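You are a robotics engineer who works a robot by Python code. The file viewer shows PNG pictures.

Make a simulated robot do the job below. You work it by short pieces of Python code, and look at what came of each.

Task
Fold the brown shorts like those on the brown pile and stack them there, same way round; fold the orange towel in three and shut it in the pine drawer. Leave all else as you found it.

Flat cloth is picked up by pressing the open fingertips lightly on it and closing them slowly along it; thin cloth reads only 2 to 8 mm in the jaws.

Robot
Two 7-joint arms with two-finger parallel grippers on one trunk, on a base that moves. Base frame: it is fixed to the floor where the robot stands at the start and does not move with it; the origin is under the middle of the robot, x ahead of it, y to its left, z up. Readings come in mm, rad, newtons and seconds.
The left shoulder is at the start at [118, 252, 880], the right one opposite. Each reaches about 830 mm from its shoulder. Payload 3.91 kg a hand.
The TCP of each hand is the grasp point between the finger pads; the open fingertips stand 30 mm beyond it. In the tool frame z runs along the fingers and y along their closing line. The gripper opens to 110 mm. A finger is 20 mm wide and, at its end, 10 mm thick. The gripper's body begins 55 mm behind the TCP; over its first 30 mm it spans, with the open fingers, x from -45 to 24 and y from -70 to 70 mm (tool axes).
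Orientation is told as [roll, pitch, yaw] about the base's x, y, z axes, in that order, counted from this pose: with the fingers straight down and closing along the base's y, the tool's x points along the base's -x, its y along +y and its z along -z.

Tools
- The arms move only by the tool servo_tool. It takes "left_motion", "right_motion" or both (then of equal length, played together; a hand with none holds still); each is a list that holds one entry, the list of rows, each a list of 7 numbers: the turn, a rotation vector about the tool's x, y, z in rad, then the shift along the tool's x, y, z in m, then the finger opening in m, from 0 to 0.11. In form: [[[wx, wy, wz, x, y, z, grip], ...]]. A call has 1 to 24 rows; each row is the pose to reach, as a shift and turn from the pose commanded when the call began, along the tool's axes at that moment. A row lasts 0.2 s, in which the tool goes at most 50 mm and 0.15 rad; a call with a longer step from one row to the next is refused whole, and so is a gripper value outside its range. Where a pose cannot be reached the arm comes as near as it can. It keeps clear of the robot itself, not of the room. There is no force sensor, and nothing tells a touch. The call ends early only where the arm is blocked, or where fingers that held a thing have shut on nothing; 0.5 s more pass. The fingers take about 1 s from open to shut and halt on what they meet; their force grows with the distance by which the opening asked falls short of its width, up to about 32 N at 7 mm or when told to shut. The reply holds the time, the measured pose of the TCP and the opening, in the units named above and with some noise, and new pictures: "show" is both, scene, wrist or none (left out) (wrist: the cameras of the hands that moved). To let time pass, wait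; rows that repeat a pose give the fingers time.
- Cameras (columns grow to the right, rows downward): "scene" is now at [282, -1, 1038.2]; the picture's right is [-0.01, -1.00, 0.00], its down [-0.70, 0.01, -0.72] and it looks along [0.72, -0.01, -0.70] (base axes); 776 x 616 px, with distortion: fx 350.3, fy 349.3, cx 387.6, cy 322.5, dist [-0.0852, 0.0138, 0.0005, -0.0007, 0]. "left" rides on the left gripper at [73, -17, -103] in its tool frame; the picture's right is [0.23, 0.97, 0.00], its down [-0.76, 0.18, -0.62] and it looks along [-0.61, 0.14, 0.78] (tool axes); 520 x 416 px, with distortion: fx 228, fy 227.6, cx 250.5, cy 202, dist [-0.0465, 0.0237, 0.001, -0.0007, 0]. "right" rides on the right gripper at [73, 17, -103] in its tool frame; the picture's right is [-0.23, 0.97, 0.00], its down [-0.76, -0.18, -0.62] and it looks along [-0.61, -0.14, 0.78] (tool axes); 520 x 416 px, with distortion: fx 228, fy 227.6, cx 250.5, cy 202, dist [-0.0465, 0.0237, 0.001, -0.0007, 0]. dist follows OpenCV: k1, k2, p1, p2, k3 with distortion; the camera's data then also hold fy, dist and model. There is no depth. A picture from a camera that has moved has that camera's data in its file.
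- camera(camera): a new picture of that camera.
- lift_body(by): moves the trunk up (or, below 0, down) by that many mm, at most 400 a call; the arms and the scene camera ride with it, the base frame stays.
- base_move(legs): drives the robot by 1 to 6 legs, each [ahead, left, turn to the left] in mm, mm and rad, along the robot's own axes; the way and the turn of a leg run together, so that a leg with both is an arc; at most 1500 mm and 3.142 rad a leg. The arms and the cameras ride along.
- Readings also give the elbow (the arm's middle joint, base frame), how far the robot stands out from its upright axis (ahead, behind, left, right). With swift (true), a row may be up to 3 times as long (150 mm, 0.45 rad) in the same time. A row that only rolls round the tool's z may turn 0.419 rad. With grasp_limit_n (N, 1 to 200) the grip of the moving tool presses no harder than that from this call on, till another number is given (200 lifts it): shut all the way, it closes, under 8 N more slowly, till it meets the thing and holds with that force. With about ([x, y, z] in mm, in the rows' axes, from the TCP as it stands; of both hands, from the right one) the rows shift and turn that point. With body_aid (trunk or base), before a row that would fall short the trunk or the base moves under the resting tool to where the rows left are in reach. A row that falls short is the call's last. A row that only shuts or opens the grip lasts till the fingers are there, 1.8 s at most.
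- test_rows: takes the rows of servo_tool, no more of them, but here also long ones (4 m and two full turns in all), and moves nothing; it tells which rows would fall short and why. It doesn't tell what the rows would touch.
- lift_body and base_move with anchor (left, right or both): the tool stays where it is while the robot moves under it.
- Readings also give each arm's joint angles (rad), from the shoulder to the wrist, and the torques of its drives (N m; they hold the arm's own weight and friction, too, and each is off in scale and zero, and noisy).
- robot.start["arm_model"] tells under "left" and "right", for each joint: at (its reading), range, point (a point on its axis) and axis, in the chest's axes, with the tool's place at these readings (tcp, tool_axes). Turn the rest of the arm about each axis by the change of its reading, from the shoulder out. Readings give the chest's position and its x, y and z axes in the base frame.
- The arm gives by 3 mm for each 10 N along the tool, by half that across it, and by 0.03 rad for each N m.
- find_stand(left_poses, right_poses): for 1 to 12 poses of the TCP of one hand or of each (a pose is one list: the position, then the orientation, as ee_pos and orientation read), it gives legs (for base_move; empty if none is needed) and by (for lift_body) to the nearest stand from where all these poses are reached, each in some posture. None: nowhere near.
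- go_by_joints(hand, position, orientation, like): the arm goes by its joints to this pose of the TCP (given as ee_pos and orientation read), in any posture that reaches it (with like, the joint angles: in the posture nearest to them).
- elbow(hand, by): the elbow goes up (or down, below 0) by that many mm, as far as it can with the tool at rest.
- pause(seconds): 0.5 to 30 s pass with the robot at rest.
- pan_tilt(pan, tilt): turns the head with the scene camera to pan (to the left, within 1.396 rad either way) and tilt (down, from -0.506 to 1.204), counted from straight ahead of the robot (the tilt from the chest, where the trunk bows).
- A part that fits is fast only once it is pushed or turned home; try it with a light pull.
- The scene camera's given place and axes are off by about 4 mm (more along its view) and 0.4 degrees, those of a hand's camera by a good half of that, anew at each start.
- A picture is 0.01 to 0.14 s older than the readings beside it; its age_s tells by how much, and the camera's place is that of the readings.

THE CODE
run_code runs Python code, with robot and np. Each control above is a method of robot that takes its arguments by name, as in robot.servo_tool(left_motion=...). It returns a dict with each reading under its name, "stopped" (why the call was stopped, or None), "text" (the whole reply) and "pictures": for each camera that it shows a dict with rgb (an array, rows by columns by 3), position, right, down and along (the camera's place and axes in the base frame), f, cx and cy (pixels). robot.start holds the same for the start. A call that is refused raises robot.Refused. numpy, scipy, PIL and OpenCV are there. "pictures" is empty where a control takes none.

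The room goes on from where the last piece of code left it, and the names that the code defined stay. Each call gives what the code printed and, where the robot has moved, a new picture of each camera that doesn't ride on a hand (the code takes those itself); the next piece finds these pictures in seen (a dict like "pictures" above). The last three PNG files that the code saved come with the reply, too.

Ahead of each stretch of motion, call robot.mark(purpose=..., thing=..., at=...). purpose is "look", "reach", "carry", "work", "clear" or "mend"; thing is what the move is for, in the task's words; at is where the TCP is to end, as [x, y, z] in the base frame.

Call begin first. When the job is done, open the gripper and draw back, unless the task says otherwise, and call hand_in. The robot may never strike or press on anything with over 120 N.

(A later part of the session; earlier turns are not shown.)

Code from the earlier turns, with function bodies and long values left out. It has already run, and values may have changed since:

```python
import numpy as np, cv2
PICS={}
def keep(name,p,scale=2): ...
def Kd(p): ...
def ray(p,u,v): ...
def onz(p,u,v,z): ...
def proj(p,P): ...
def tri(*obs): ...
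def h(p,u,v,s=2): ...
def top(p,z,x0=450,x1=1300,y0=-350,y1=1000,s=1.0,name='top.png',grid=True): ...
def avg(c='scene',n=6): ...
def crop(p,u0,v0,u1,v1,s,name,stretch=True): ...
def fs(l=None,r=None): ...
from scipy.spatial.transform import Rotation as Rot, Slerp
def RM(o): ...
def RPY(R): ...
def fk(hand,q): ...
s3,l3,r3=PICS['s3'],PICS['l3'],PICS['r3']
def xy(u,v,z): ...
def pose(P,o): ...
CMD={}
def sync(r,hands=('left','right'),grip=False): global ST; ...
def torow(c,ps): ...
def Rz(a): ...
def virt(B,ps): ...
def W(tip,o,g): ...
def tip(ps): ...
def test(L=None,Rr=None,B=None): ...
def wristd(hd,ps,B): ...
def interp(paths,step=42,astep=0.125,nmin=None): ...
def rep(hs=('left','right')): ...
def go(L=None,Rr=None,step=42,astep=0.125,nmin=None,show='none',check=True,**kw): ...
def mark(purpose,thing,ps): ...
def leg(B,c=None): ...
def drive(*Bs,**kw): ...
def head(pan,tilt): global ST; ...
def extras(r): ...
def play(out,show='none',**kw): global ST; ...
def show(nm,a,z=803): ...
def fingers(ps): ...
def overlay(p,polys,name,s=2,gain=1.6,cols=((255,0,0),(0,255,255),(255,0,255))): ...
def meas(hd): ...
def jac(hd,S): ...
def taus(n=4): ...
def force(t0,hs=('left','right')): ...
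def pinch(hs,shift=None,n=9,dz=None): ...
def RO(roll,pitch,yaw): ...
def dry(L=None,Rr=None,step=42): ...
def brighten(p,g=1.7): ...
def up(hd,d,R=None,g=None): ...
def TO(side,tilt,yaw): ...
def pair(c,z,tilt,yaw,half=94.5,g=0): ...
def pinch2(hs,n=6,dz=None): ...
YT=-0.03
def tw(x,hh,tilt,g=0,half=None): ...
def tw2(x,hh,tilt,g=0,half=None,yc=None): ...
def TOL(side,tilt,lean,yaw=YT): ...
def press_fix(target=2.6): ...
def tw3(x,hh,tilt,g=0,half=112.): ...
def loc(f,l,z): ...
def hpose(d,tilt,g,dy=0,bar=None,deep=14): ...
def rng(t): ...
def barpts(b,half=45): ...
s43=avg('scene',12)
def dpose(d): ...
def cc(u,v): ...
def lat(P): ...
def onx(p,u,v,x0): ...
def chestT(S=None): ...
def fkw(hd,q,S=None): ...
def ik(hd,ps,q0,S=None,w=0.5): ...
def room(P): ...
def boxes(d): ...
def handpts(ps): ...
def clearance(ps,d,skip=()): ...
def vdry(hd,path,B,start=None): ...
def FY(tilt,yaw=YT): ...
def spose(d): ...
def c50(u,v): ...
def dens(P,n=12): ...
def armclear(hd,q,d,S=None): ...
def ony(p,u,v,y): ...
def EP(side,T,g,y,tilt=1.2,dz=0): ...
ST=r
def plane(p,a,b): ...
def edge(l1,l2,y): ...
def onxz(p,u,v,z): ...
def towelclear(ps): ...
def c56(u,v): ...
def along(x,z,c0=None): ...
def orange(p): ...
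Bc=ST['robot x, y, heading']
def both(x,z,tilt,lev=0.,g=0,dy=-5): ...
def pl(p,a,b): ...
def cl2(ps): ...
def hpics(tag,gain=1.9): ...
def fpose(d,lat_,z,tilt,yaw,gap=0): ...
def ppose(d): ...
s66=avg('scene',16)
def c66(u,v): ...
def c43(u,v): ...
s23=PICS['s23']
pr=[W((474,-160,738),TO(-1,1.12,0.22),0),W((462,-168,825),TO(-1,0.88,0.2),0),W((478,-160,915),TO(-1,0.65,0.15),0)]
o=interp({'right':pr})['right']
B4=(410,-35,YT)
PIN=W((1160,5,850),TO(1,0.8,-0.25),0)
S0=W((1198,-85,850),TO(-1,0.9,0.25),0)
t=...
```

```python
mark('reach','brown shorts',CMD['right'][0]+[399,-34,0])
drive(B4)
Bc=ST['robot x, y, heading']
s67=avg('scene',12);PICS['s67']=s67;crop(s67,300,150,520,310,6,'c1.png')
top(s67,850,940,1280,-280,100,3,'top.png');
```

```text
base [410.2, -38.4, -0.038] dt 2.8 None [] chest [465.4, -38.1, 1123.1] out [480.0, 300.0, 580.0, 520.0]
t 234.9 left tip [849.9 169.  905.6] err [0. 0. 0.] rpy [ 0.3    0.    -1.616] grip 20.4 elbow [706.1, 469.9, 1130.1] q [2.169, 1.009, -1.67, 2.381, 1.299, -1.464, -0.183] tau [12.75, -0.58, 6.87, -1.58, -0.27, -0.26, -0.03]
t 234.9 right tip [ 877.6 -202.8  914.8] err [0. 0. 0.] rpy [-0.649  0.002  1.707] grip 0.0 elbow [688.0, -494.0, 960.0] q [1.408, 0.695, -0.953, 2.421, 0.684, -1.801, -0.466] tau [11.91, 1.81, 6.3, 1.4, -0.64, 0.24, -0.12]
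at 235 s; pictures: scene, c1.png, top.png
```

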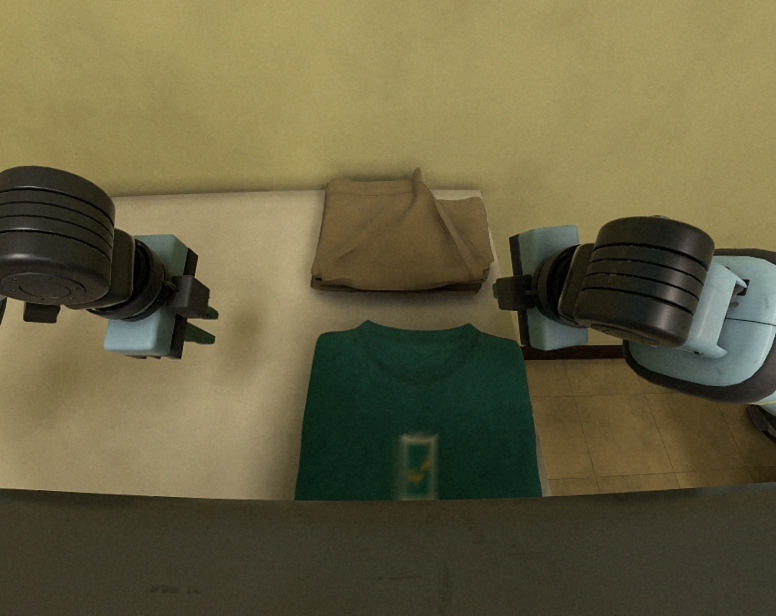

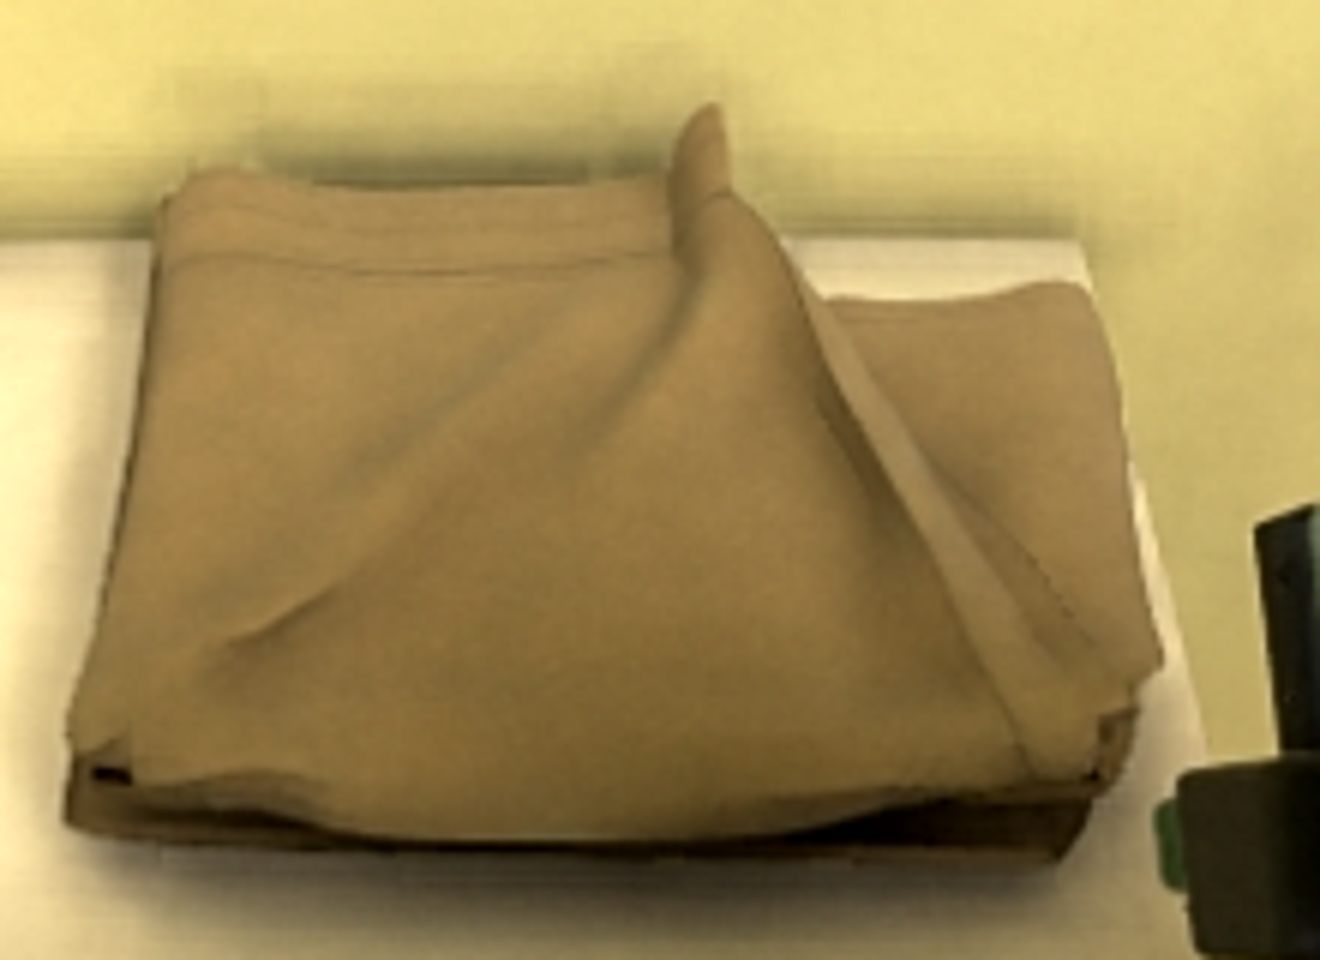

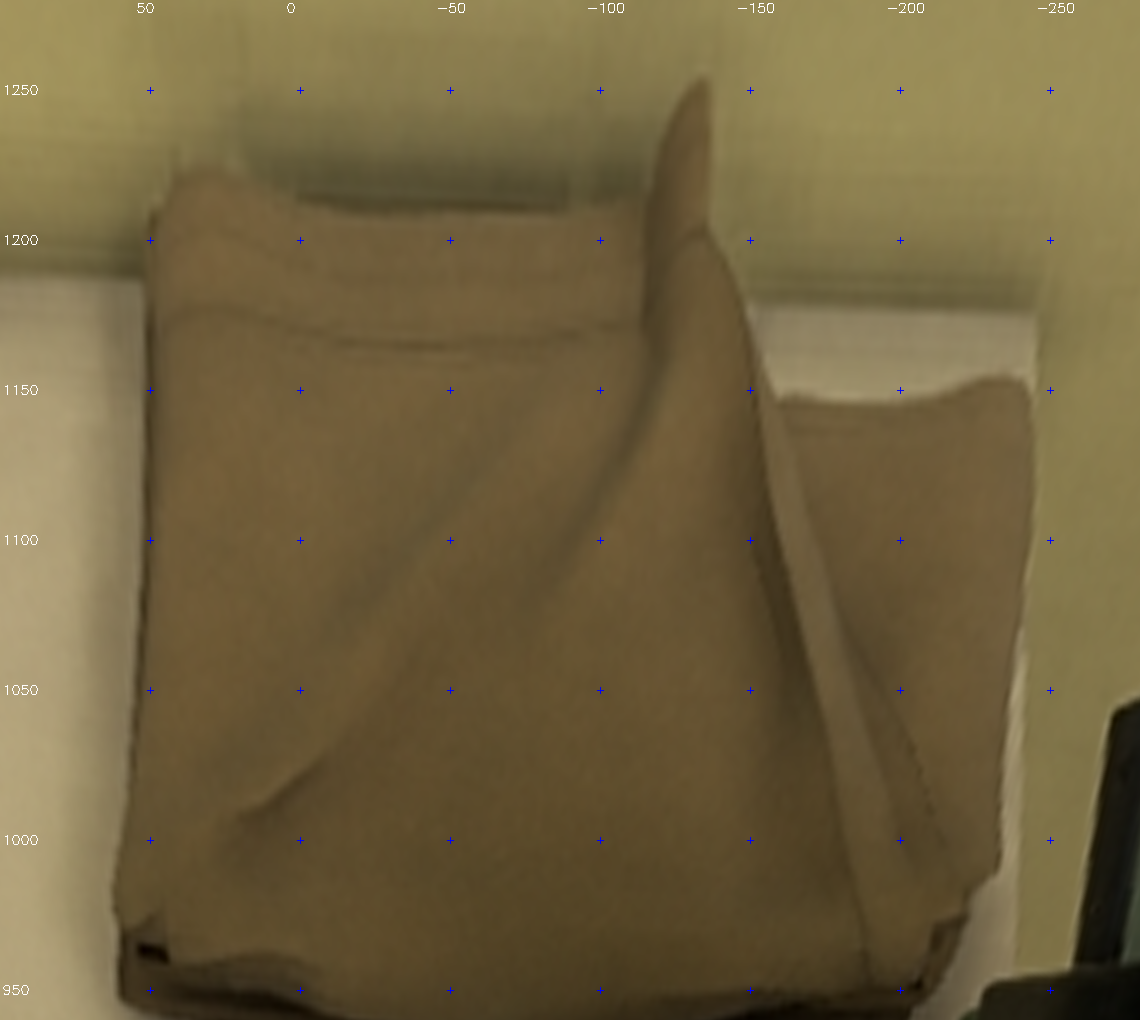

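```python
print([onz(*h(s3,*uv),830).round() for uv in ((735,43),(855,43),(888,74),(943,77))])
p=PICS['r23'];q=dict(p);q['rgb']=(255*(p['rgb']/255.)**(1/1.8)).astype('u1');crop(q,230,40,520,230,5,'c1.png')
print([onz(*h(p,*uv),z).round().tolist() for uv,z in (((560,345),845),((640,305),845),((750,293),845),((1030,283),845),((700,358),868),((900,362),862),((560,358),870))])
r67=avg('right',8);PICS['r67']=r67;overlay(r67,[],'r67.png',s=3,gain=1.8)
p=PICS['r21'];q=dict(p);q['rgb']=(255*(p['rgb']/255.)**(1/1.5)).astype('u1');crop(q,110,100,240,210,10,'c2.png')
```

```text
[array([1227.,   54.,  830.]), array([1228., -112.,  830.]), array([1152., -152.,  830.]), array([1148., -225.,  830.])]
[[1163.0, -144.0, 845.0], [1109.0, -178.0, 845.0], [1060.0, -189.0, 845.0], [987.0, -199.0, 845.0], [1071.0, -170.0, 868.0], [1008.0, -178.0, 862.0], [1143.0, -156.0, 870.0]]
at 235 s; pictures: c1.png, r67.png, c2.png
```

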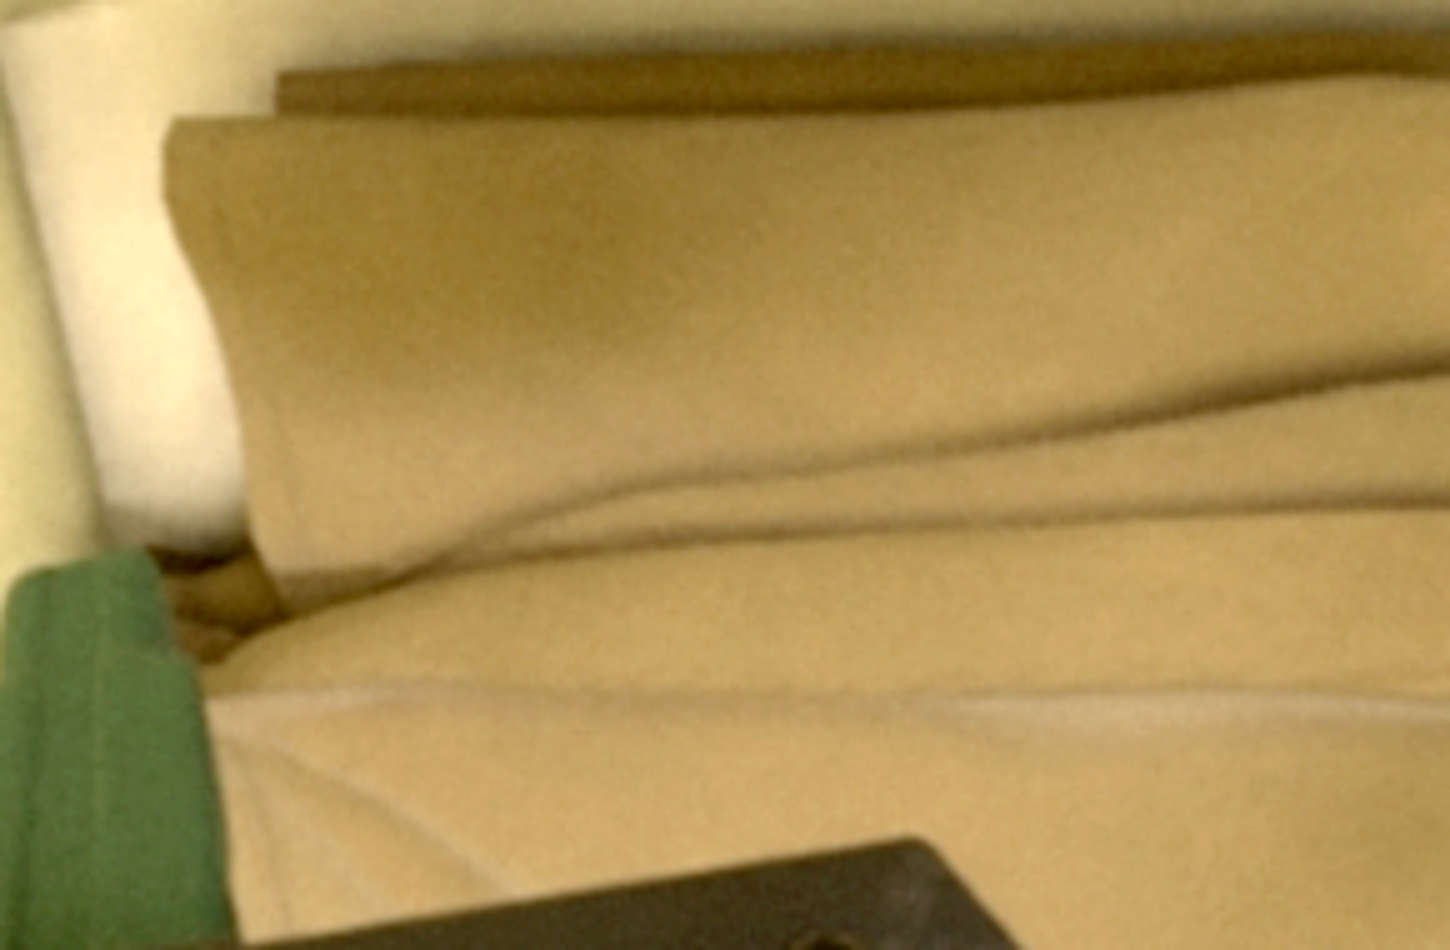

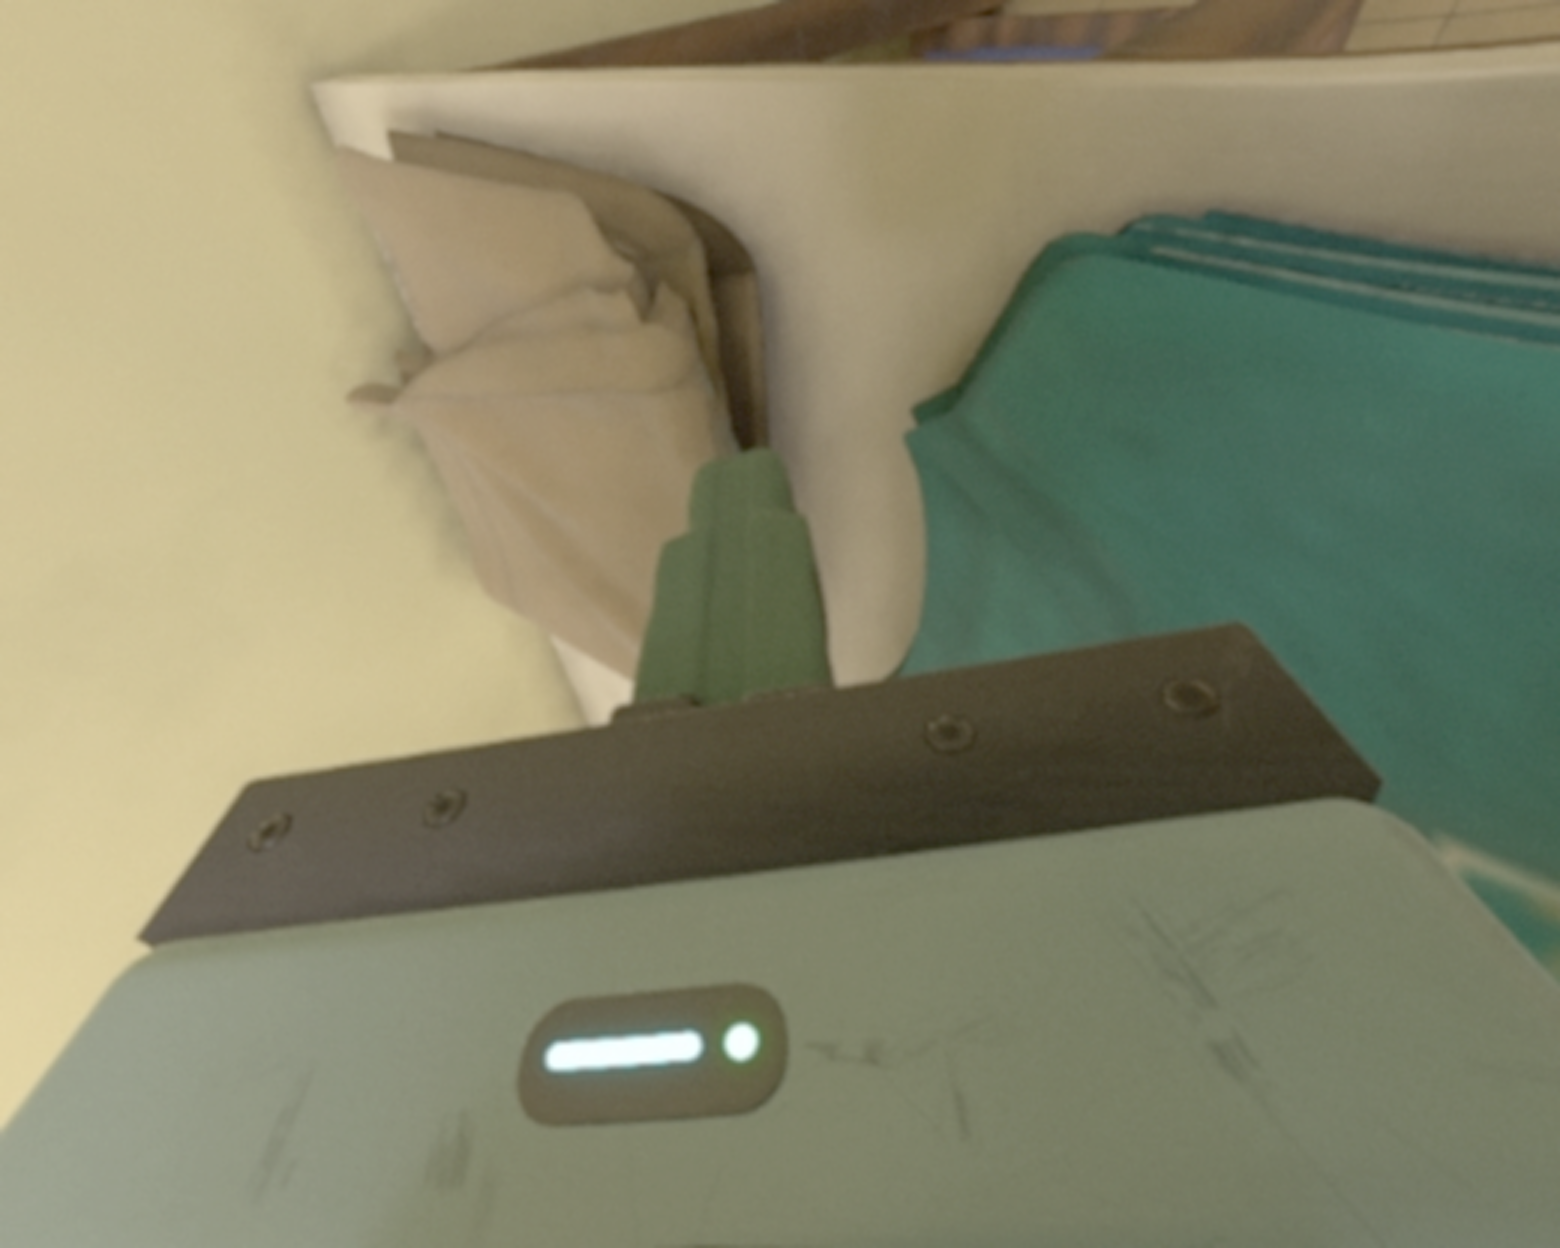

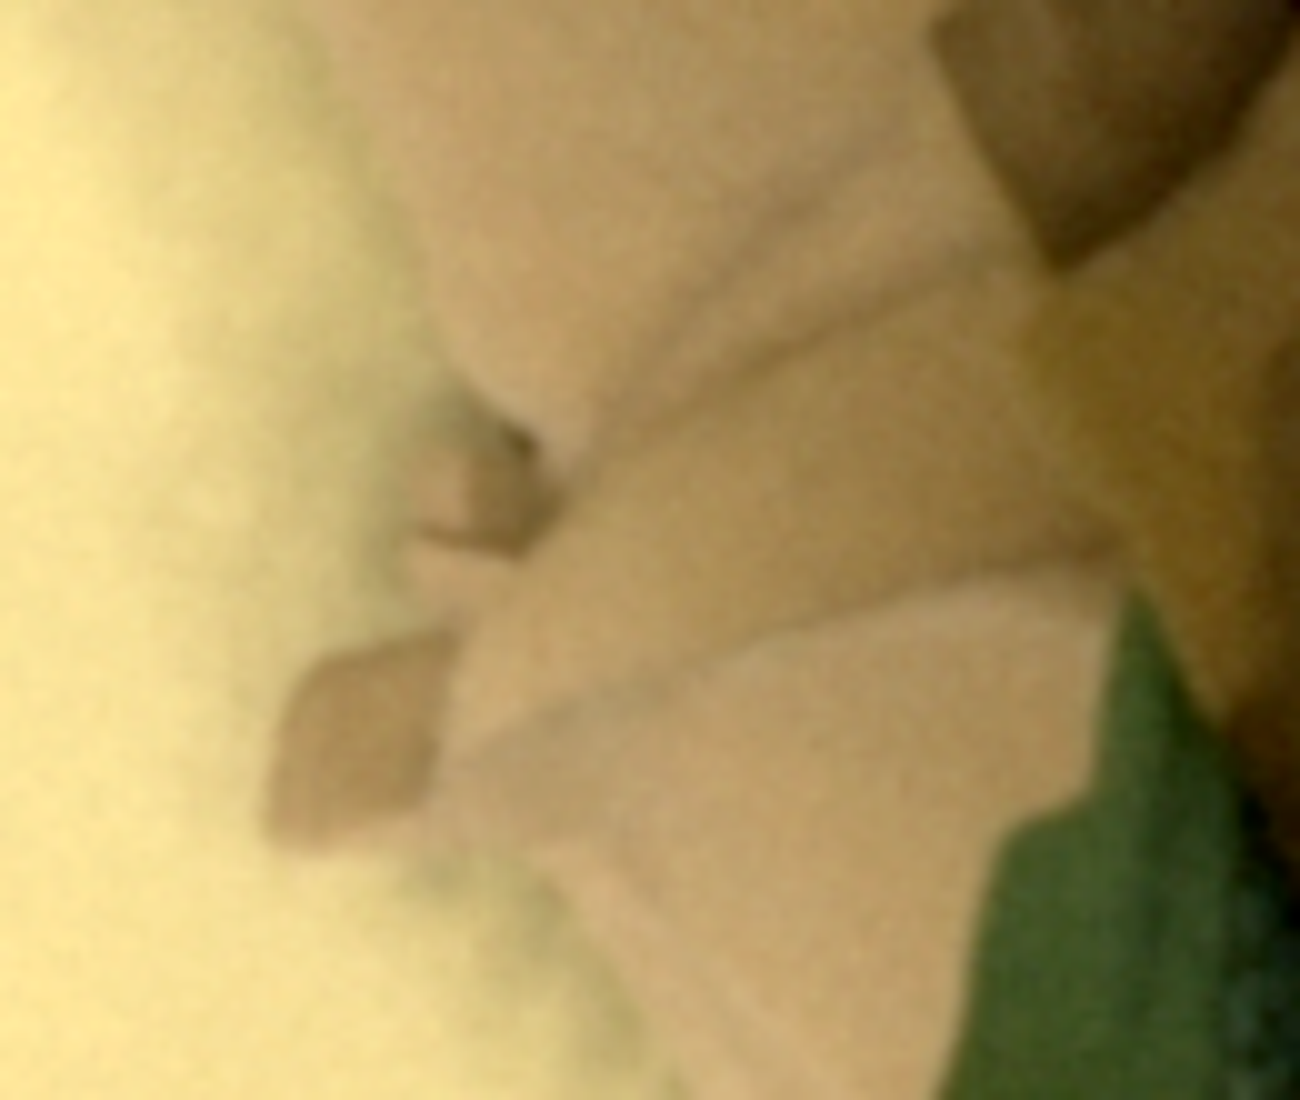

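```python
def FT(tilt,yaw=0.,roll=0.): return Rz(yaw)@Rot.from_euler('x',roll).as_matrix()@Rot.from_euler('y',-tilt).as_matrix()@RM([0,0,np.pi])
RS=FT(0.68,0.0,0.05)
print(RS.round(2))
H=W((1128,-140,892),RS,42)
pth=[W((1020,-170,925),Slerp([0,1],Rot.from_matrix([CMD['right'][1],RS]))(0.6).as_matrix(),25),H]
print(dry(None,pth+[W((1140,-139,845),RS,42),W((1200,-125,845),RS,42)]))
o=interp({'right':pth},astep=0.14)['right']
q=np.array(ST['right_joint angles'])
for b in o:
    q,e=ik('right',b,q);print(tip(b).round(),wristd('right',b,Bc),clearance(b,0),armclear('right',q,0),q.round(2),round(e,1))
```

```text
[[ 0.78 -0.    0.63]
 [-0.03 -1.    0.04]
 [ 0.63 -0.05 -0.78]]
(15, 'every row is in reach')
[ 898. -199.  919.] 303 (55, 'teal') (142, 'teal', [699.0, -490.0, 970.0]) [ 1.46  0.68 -0.98  2.35  0.7  -1.77 -0.61] 0.0
[ 918. -194.  921.] 324 (58, 'teal') (145, 'teal', [710.0, -485.0, 980.0]) [ 1.52  0.66 -1.02  2.27  0.71 -1.74 -0.75] 0.0
[ 940. -189.  923.] 346 (66, 'teal') (147, 'teal', [719.0, -479.0, 989.0]) [ 1.56  0.64 -1.05  2.19  0.72 -1.7  -0.89] 0.0
[ 961. -184.  924.] 368 (79, 'teal') (148, 'teal', [729.0, -471.0, 998.0]) [ 1.61  0.61 -1.09  2.11  0.73 -1.66 -1.04] 0.0
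[ 984. -179.  925.] 391 (86, 'teal') (150, 'teal', [738.0, -463.0, 1007.0]) [ 1.65  0.59 -1.12  2.02  0.74 -1.61 -1.19] 0.0
[1006. -173.  925.] 414 (87, 'teal') (151, 'teal', [747.0, -454.0, 1015.0]) [ 1.7   0.55 -1.16  1.93  0.74 -1.57 -1.33] 0.0
[1029. -168.  925.] 437 (93, 'teal') (152, 'teal', [756.0, -443.0, 1024.0]) [ 1.74  0.52 -1.19  1.84  0.75 -1.52 -1.48] 0.0
[1053. -161.  921.] 461 (105, 'teal') (151, 'teal', [764.0, -431.0, 1030.0]) [ 1.77  0.48 -1.23  1.73  0.75 -1.46 -1.64] 0.0
[1077. -155.  913.] 486 (100, 'table') (147, 'teal', [772.0, -417.0, 1035.0]) [ 1.79  0.43 -1.27  1.61  0.76 -1.39 -1.79] 0.0
[1102. -147.  903.] 512 (92, 'table') (141, 'teal', [779.0, -400.0, 1039.0]) [ 1.81  0.38 -1.31  1.49  0.76 -1.32 -1.95] 0.0
[1128. -140.  892.] 539 (83, 'table') (135, 'teal', [787.0, -380.0, 1042.0]) [ 1.83  0.32 -1.34  1.34  0.77 -1.24 -2.11] 0.0
at 235 s; pictures: scene
```

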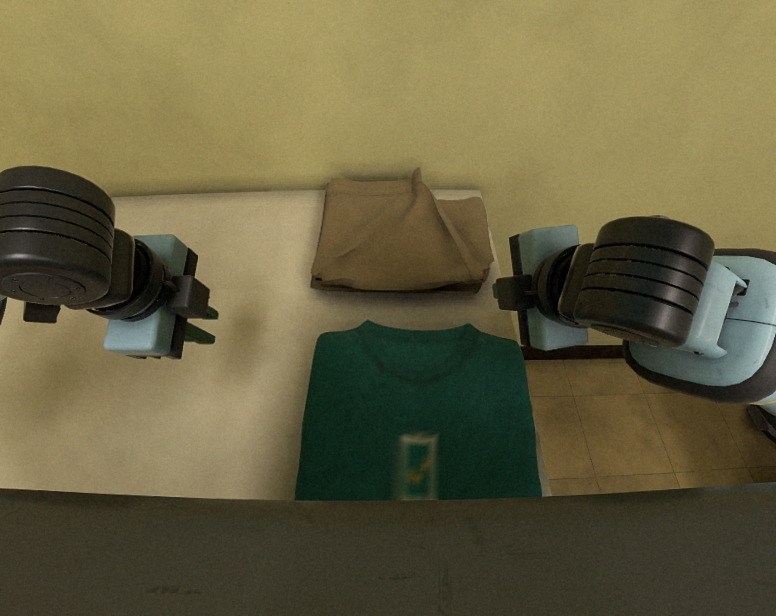

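```python
sync(ST)
mark('mend','brown shorts',H)
go(None,pth,astep=0.14)
r68=avg('right',8);PICS['r68']=r68;overlay(r68,[fingers(W((1138,-139,846),RS,42))],'r68.png',s=3,gain=1.7)
top(r68,850,1050,1260,-250,-30,4,'top.png');
TR0=taus()
```

```text
t 237.6 right tip [1127.7 -140.1  892.3] err [-0.3 -0.1  0.3] rpy [-0.064  0.68   3.103] grip 42.2 elbow [785.9, -381.0, 1042.0] q [1.831, 0.321, -1.342, 1.346, 0.771, -1.237, -2.112] tau [19.6, -0.4, 8.18, 1.53, -0.71, 0.41, -0.06]
at 238 s; pictures: scene, r68.png, top.png
```

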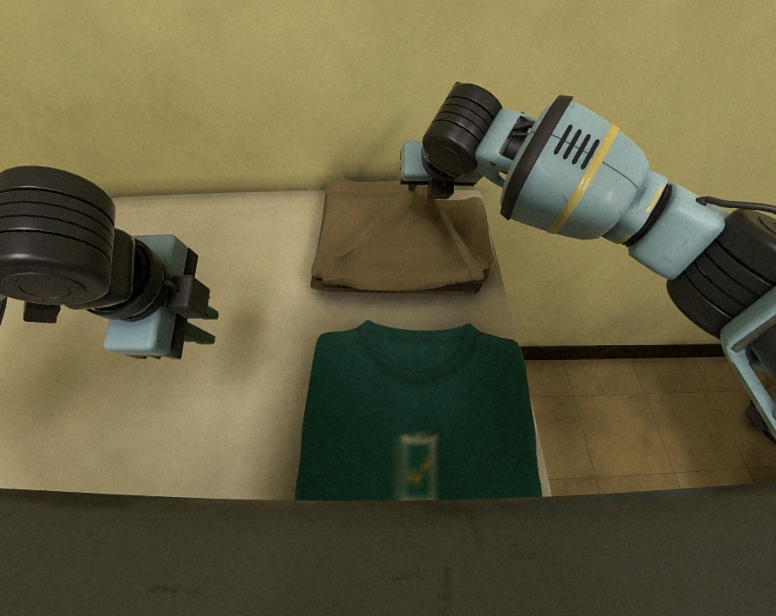

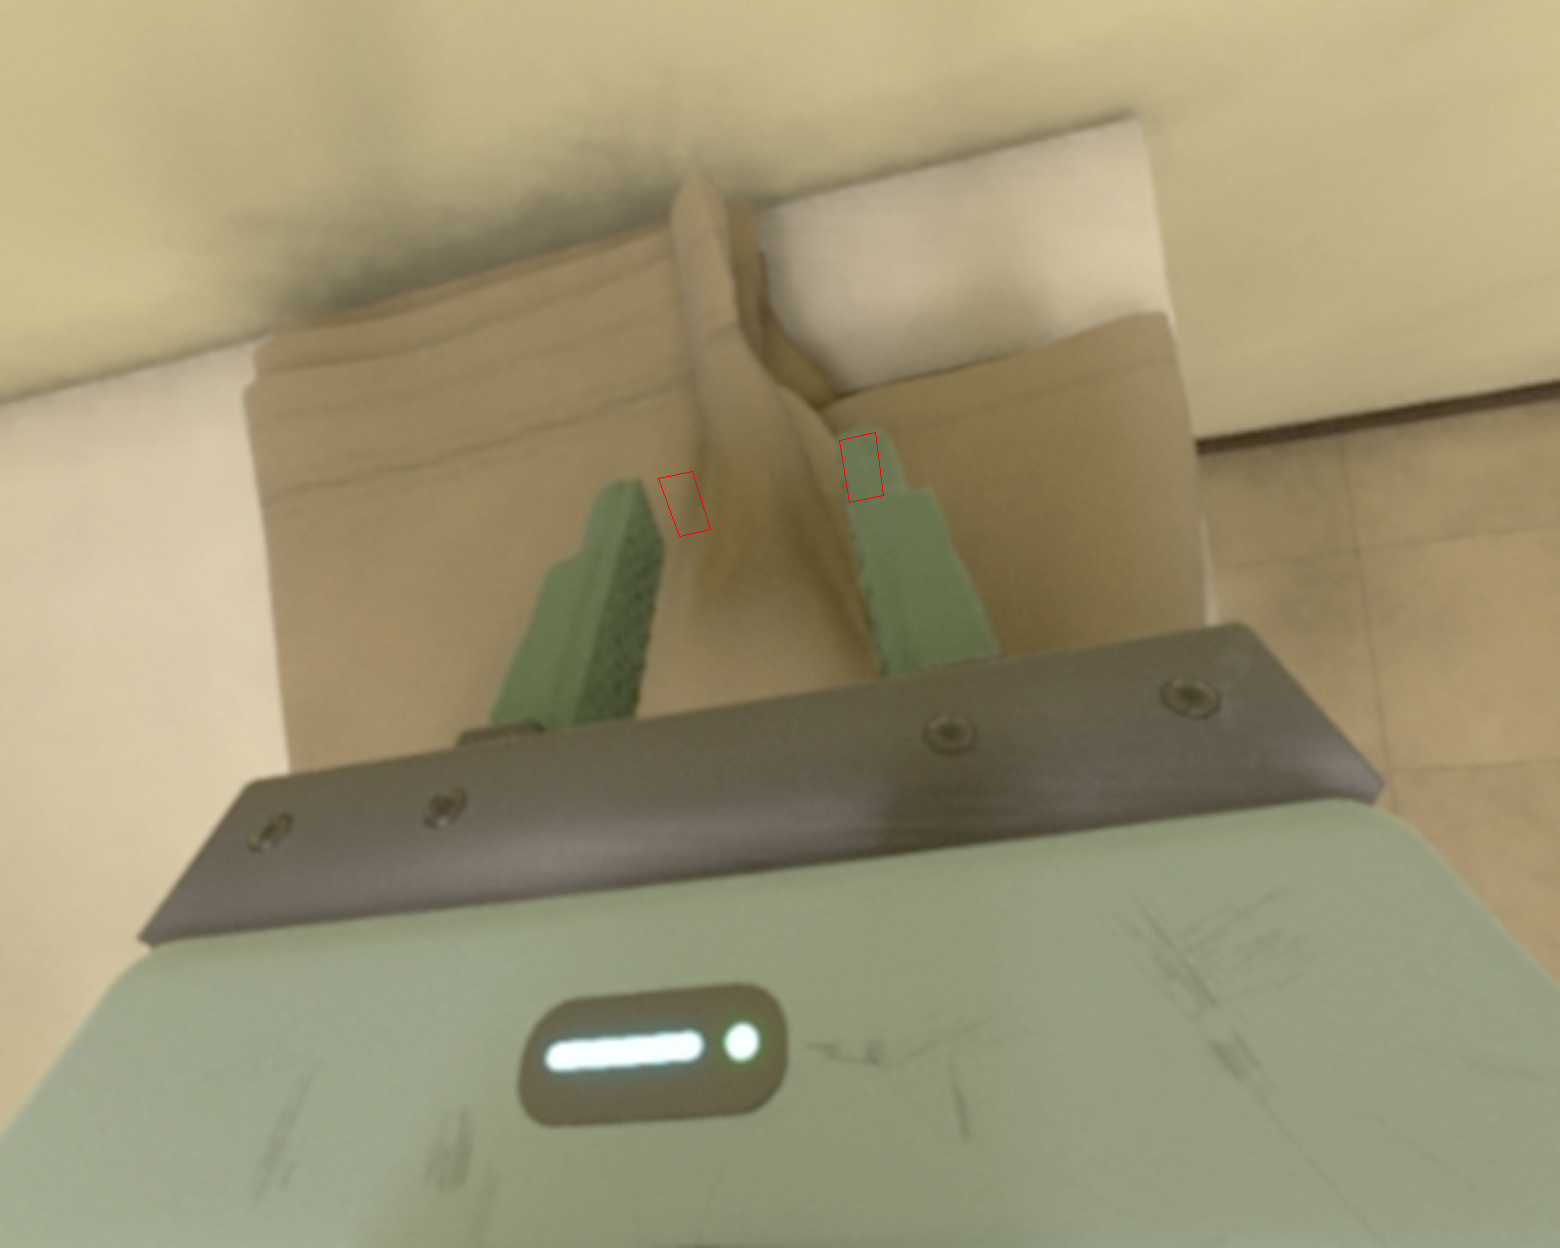

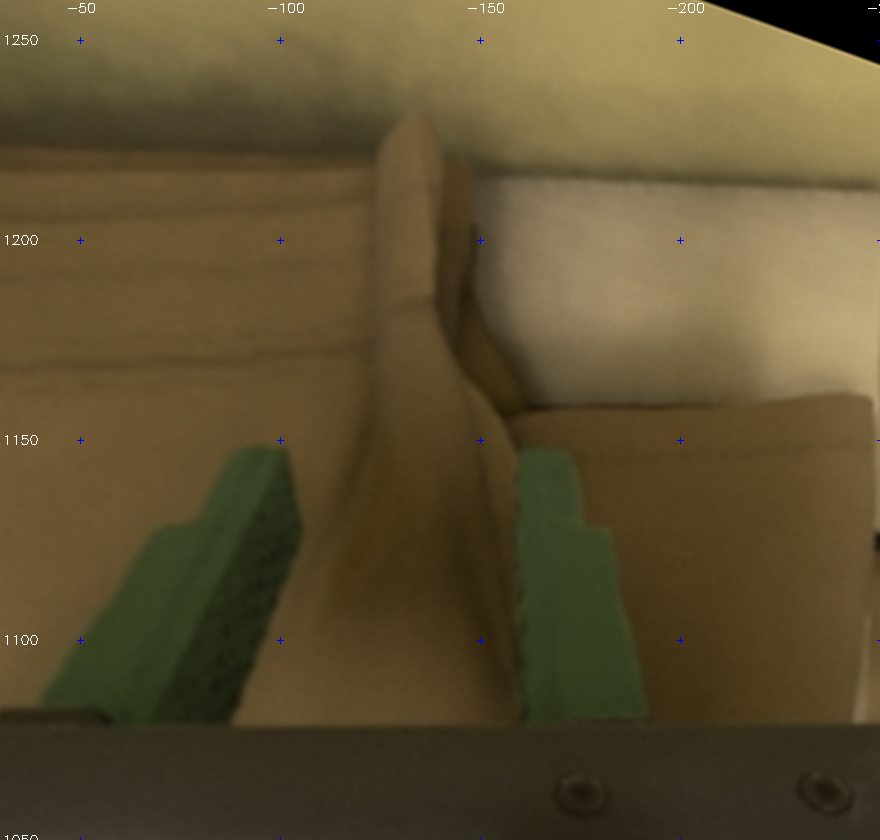

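```python
RP=TOL(1,0.6,0.15,-0.2)
def pin(z): return W((1165,5,z),RP,0)
RS=FT(0.68,0.0,0.0)
def fr(y,z,x=1182): return W((x,y,z),RS,0)
pl_=[W((1020,95,915),TOL(1,0.45,0.08,-0.1),8),pin(872),pin(856)]
pr_=[W((1150,-160,898),RS,20),fr(-168,885),fr(-168,866)]
o=interp({'left':pl_,'right':pr_},step=[42,38,14])
print(min(clearance(a,0) for a in o['left']),wristd('left',pin(845),Bc),wristd('right',fr(-112,850),Bc))
ext=[fr(-135,864),fr(-112,848),fr(-185,840)]
t=test(o['left']+[pin(844)]*3,o['right']+ext);print(t)
if 'every row' in t:
    mark('mend','brown shorts',pin(848))
    play(o)
    r69=avg('right',6);PICS['r69']=r69;overlay(r69,[fingers(fr(-112,850))],'r69.png',s=2,gain=1.7)
    l69=avg('left',3);PICS['l69']=l69;overlay(l69,[],'l69.png',s=2,gain=1.7)
    TR0=taus()
```

```text
(48, 'table') 585 605
every row is in reach
t 240.3 left tip [1165.2    4.8  856.5] err [ 0.2 -0.1  0.4] rpy [ 0.603 -0.152 -1.775] grip 0.0 elbow [820.8, 261.7, 1073.1] q [1.955, 0.279, -1.609, 1.065, 1.203, -0.899, -0.771] tau [22.23, -0.37, 6.96, -0.8, -0.32, 0.35, 0.01]
t 240.3 right tip [1182.2 -167.6  866.7] err [0.1 0.3 0.6] rpy [-0.005  0.686  3.14 ] grip 0.0 elbow [793.0, -350.1, 1040.0] q [1.831, 0.227, -1.347, 1.021, 0.794, -1.087, -2.3] tau [21.84, -0.42, 6.74, 1.74, -0.56, 0.3, -0.08]
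at 240 s; pictures: scene, r69.png, l69.png
```

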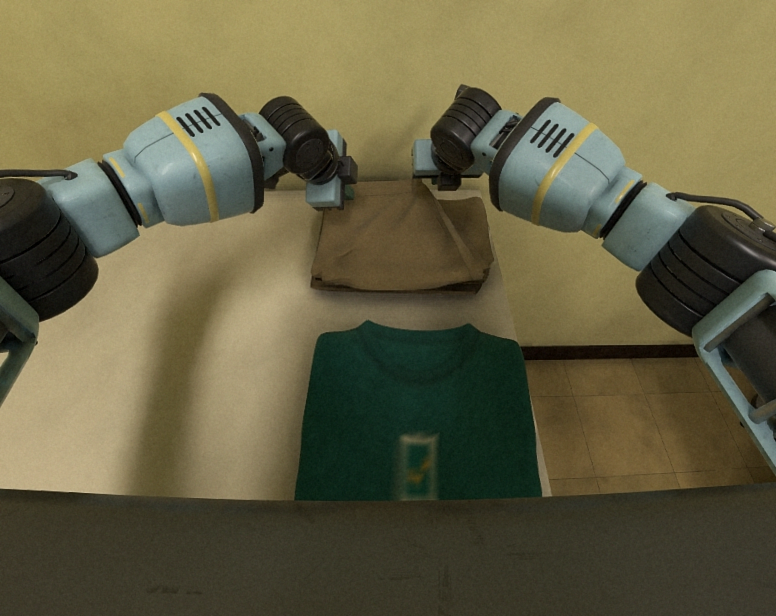

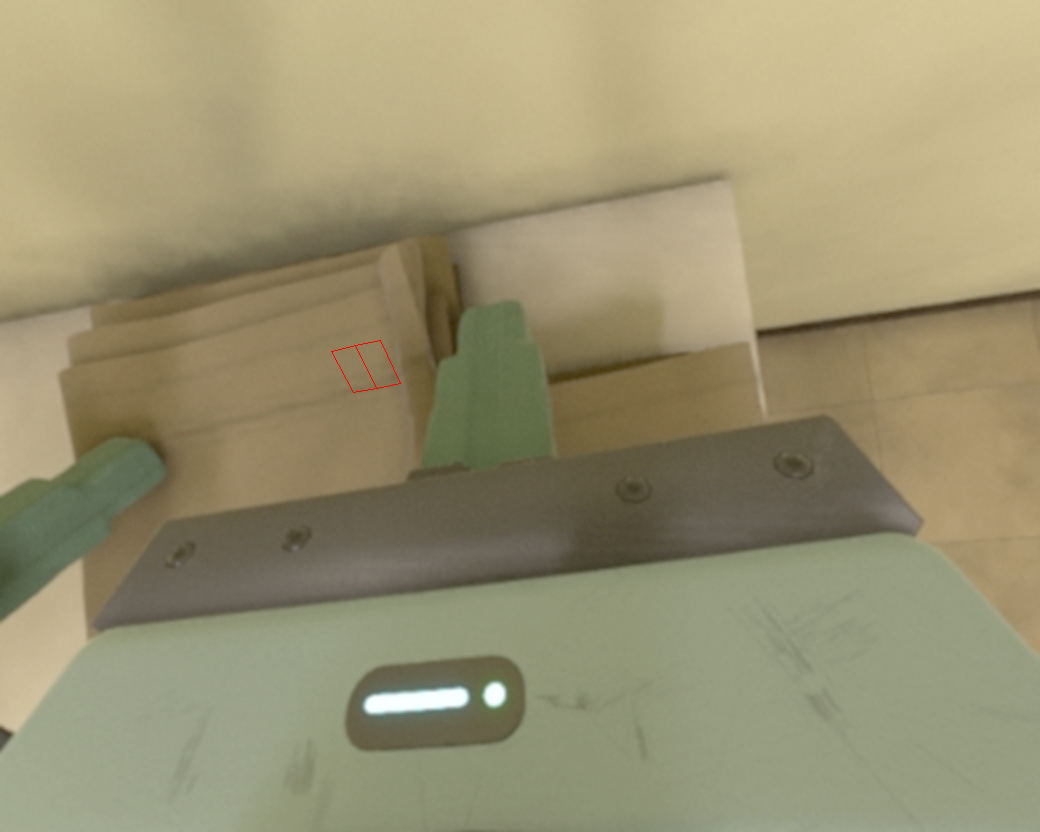

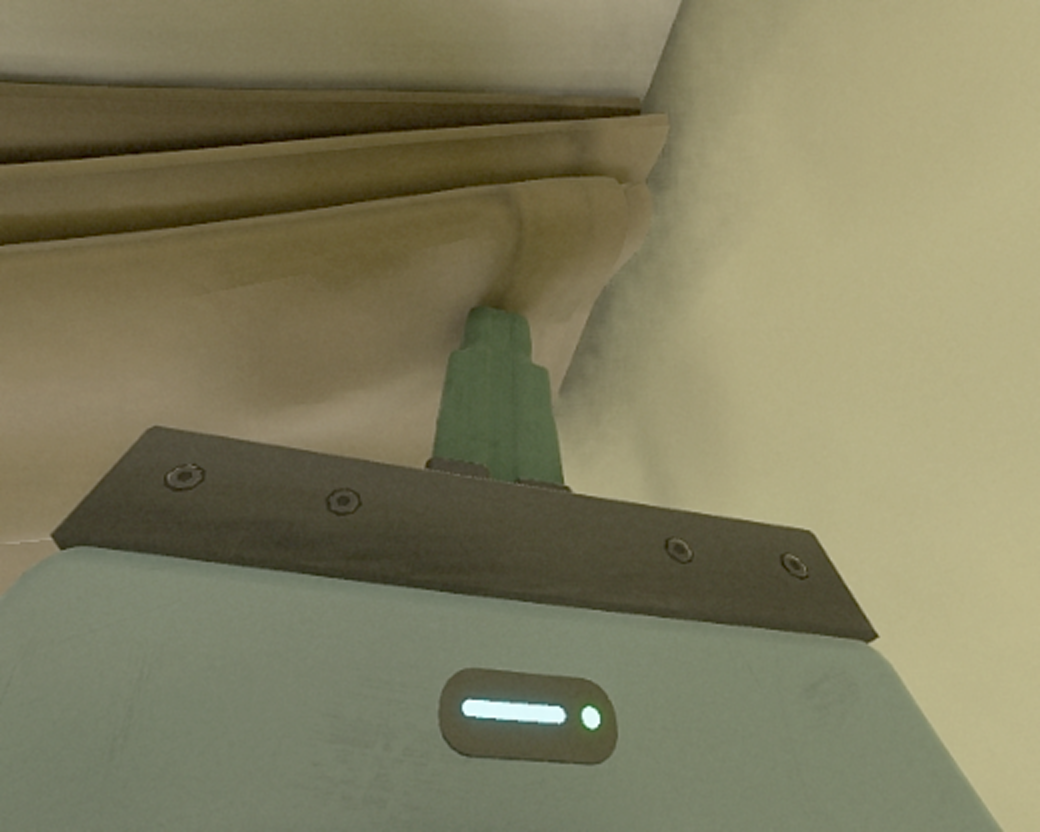

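```python
rowsR=[fr(-160,865),fr(-150,864),fr(-140,864),fr(-130,863),fr(-122,861),fr(-117,858)]
rowsL=[pin(852),pin(849)]+[pin(849)]*4
mark('mend','brown shorts',rowsR[-1])
play({'left':rowsL,'right':rowsR})
force(TR0)
r70=avg('right',6);PICS['r70']=r70;q=dict(r70);q['rgb']=(255*(r70['rgb']/255.)**(1/1.6)).astype('u1');crop(q,120,70,380,260,5,'c1.png')
s70=avg('scene',8);PICS['s70']=s70;crop(s70,300,130,520,310,6,'c2.png')
```

```text
t 242.0 left tip [1164.7    4.6  849.9] err [-0.3 -0.3  0.8] rpy [ 0.602 -0.152 -1.774] grip 0.0 elbow [821.1, 262.0, 1070.0] q [1.944, 0.278, -1.611, 1.061, 1.196, -0.89, -0.77] tau [21.89, 0.17, 6.86, -1.24, -0.22, 0.18, -0.04]
t 242.0 right tip [1182.2 -116.5  858.2] err [0.1 0.4 0.2] rpy [-0.003  0.684  3.141] grip 0.0 elbow [797.8, -305.1, 1038.9] q [1.831, 0.091, -1.358, 0.904, 0.759, -1.082, -2.267] tau [21.39, -1.01, 6.15, 1.42, -0.65, 0.49, -0.11]
left F on tip [-0.3 -0.7  0.5] Fz only 0.5
right F on tip [-3.  -1.3  1.9] Fz only 0.8
at 242 s; pictures: scene, c1.png, c2.png
```

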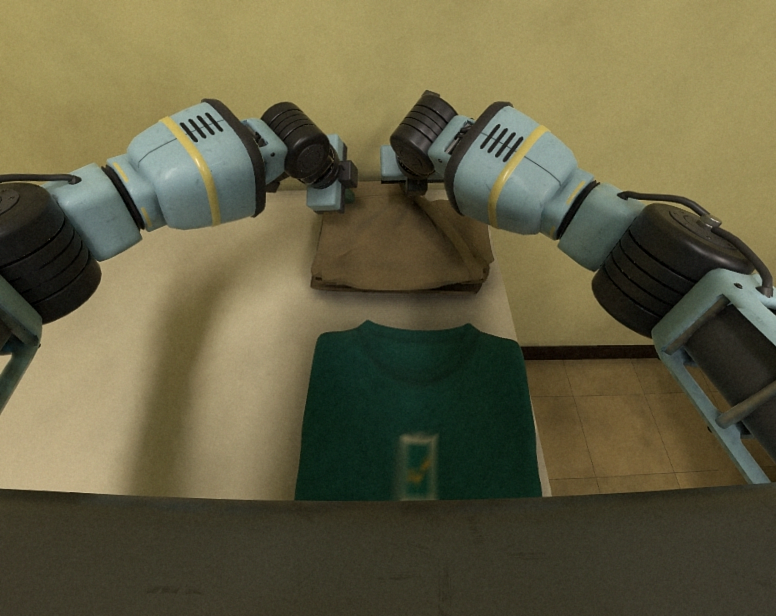

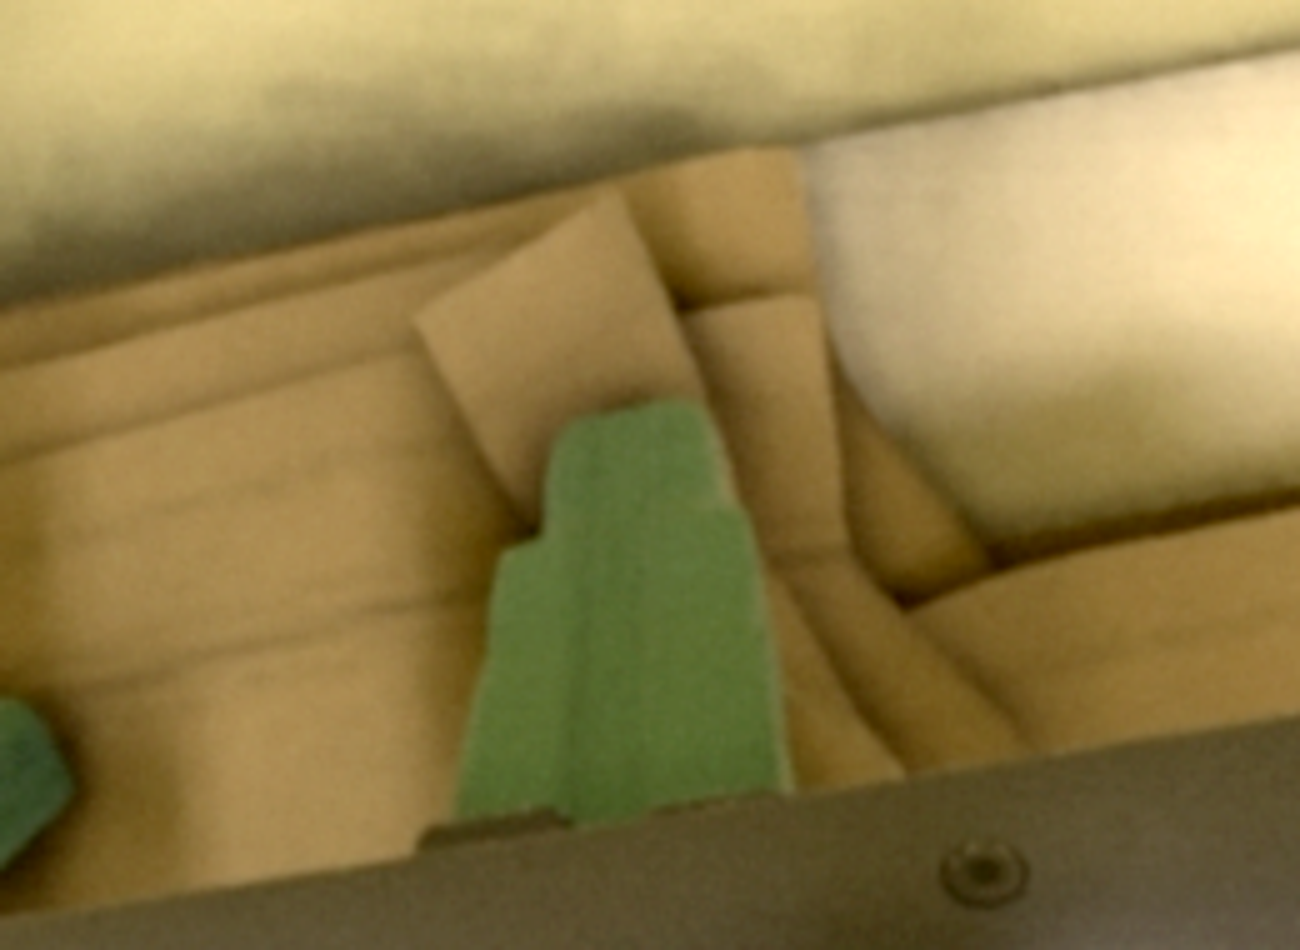

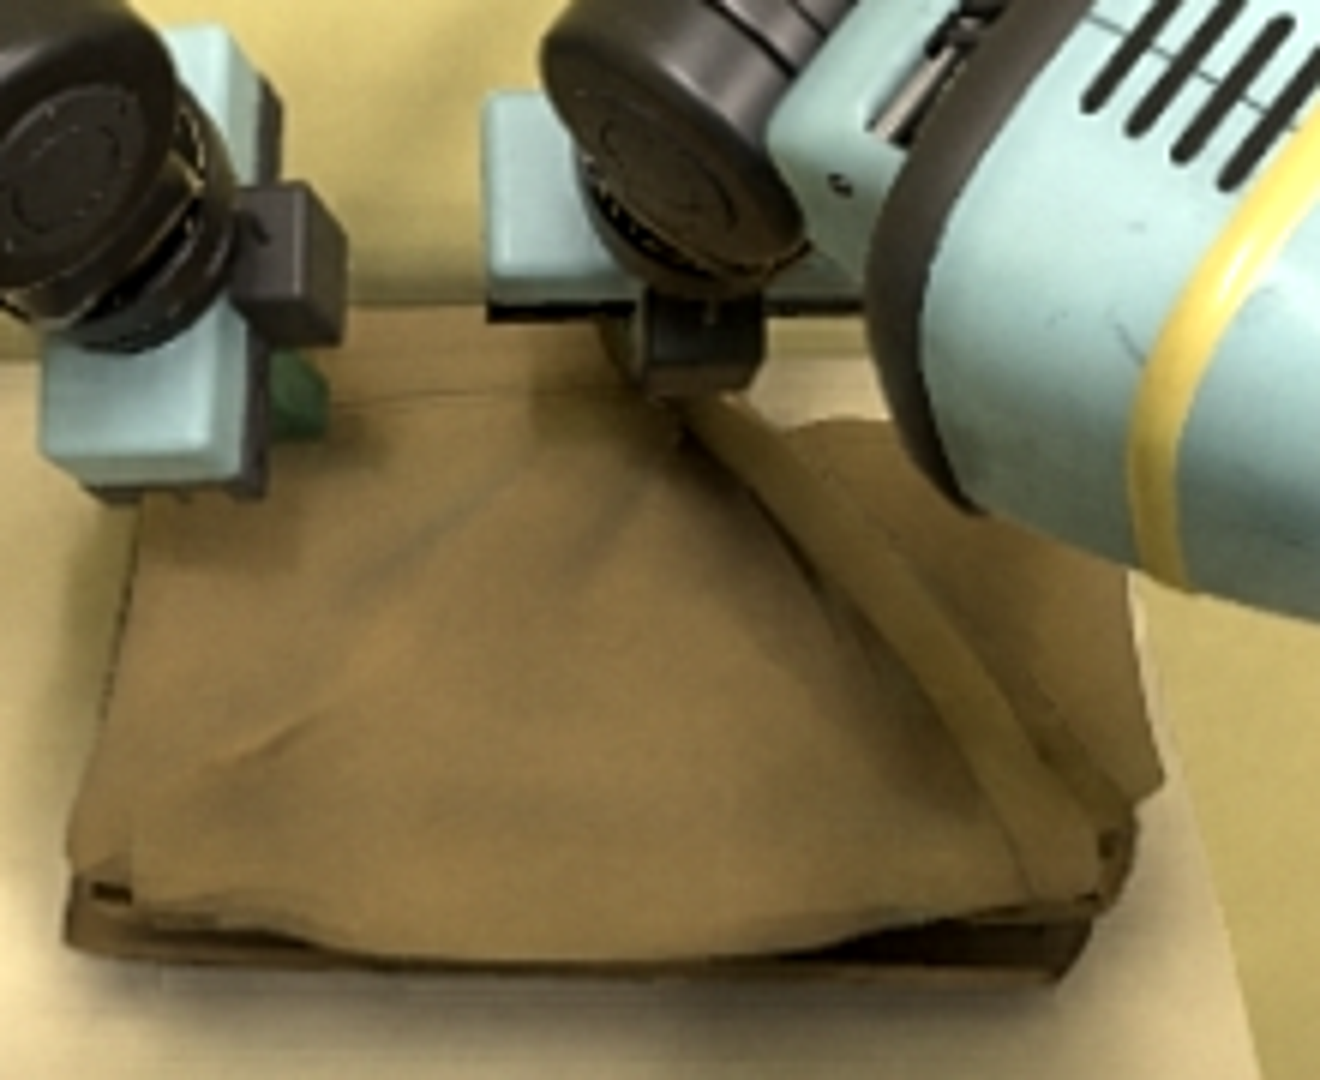

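```python
mark('mend','brown shorts',fr(-175,841))
play({'left':[pin(846.5),pin(845),pin(845)],'right':[fr(-116,853),fr(-116,848),fr(-116,845.5)]})
force(TR0)
eL=ST['left_ee_pos'][2]-CMD['left'][0][2];eR=ST['right_ee_pos'][2]-CMD['right'][0][2];print(eL,eR)
r71=avg('right',6);PICS['r71']=r71;q=dict(r71);q['rgb']=(255*(r71['rgb']/255.)**(1/1.6)).astype('u1');crop(q,120,70,380,260,5,'c1.png')
```

```text
t 242.8 left tip [1164.4    4.5  847. ] err [-0.7 -0.4  1.9] rpy [ 0.606 -0.152 -1.775] grip 0.0 elbow [821.1, 262.0, 1067.9] q [1.939, 0.276, -1.611, 1.059, 1.189, -0.883, -0.768] tau [20.09, 0.22, 5.95, -1.09, -0.18, -0.03, 0.05]
t 242.8 right tip [1181.6 -115.6  846.4] err [-0.5  0.3  0.8] rpy [-0.005  0.686  3.14 ] grip 0.0 elbow [797.0, -303.0, 1033.0] q [1.813, 0.084, -1.363, 0.888, 0.747, -1.061, -2.262] tau [20.57, -1.3, 5.62, 1.55, -0.59, 0.25, -0.07]
left F on tip [ 0.  -0.6  3. ] Fz only 3.1
right F on tip [-1.8 -1.4  2.8] Fz only 2.0
1.9179604316025234 0.7728184374722105
at 243 s; pictures: scene, c1.png
```

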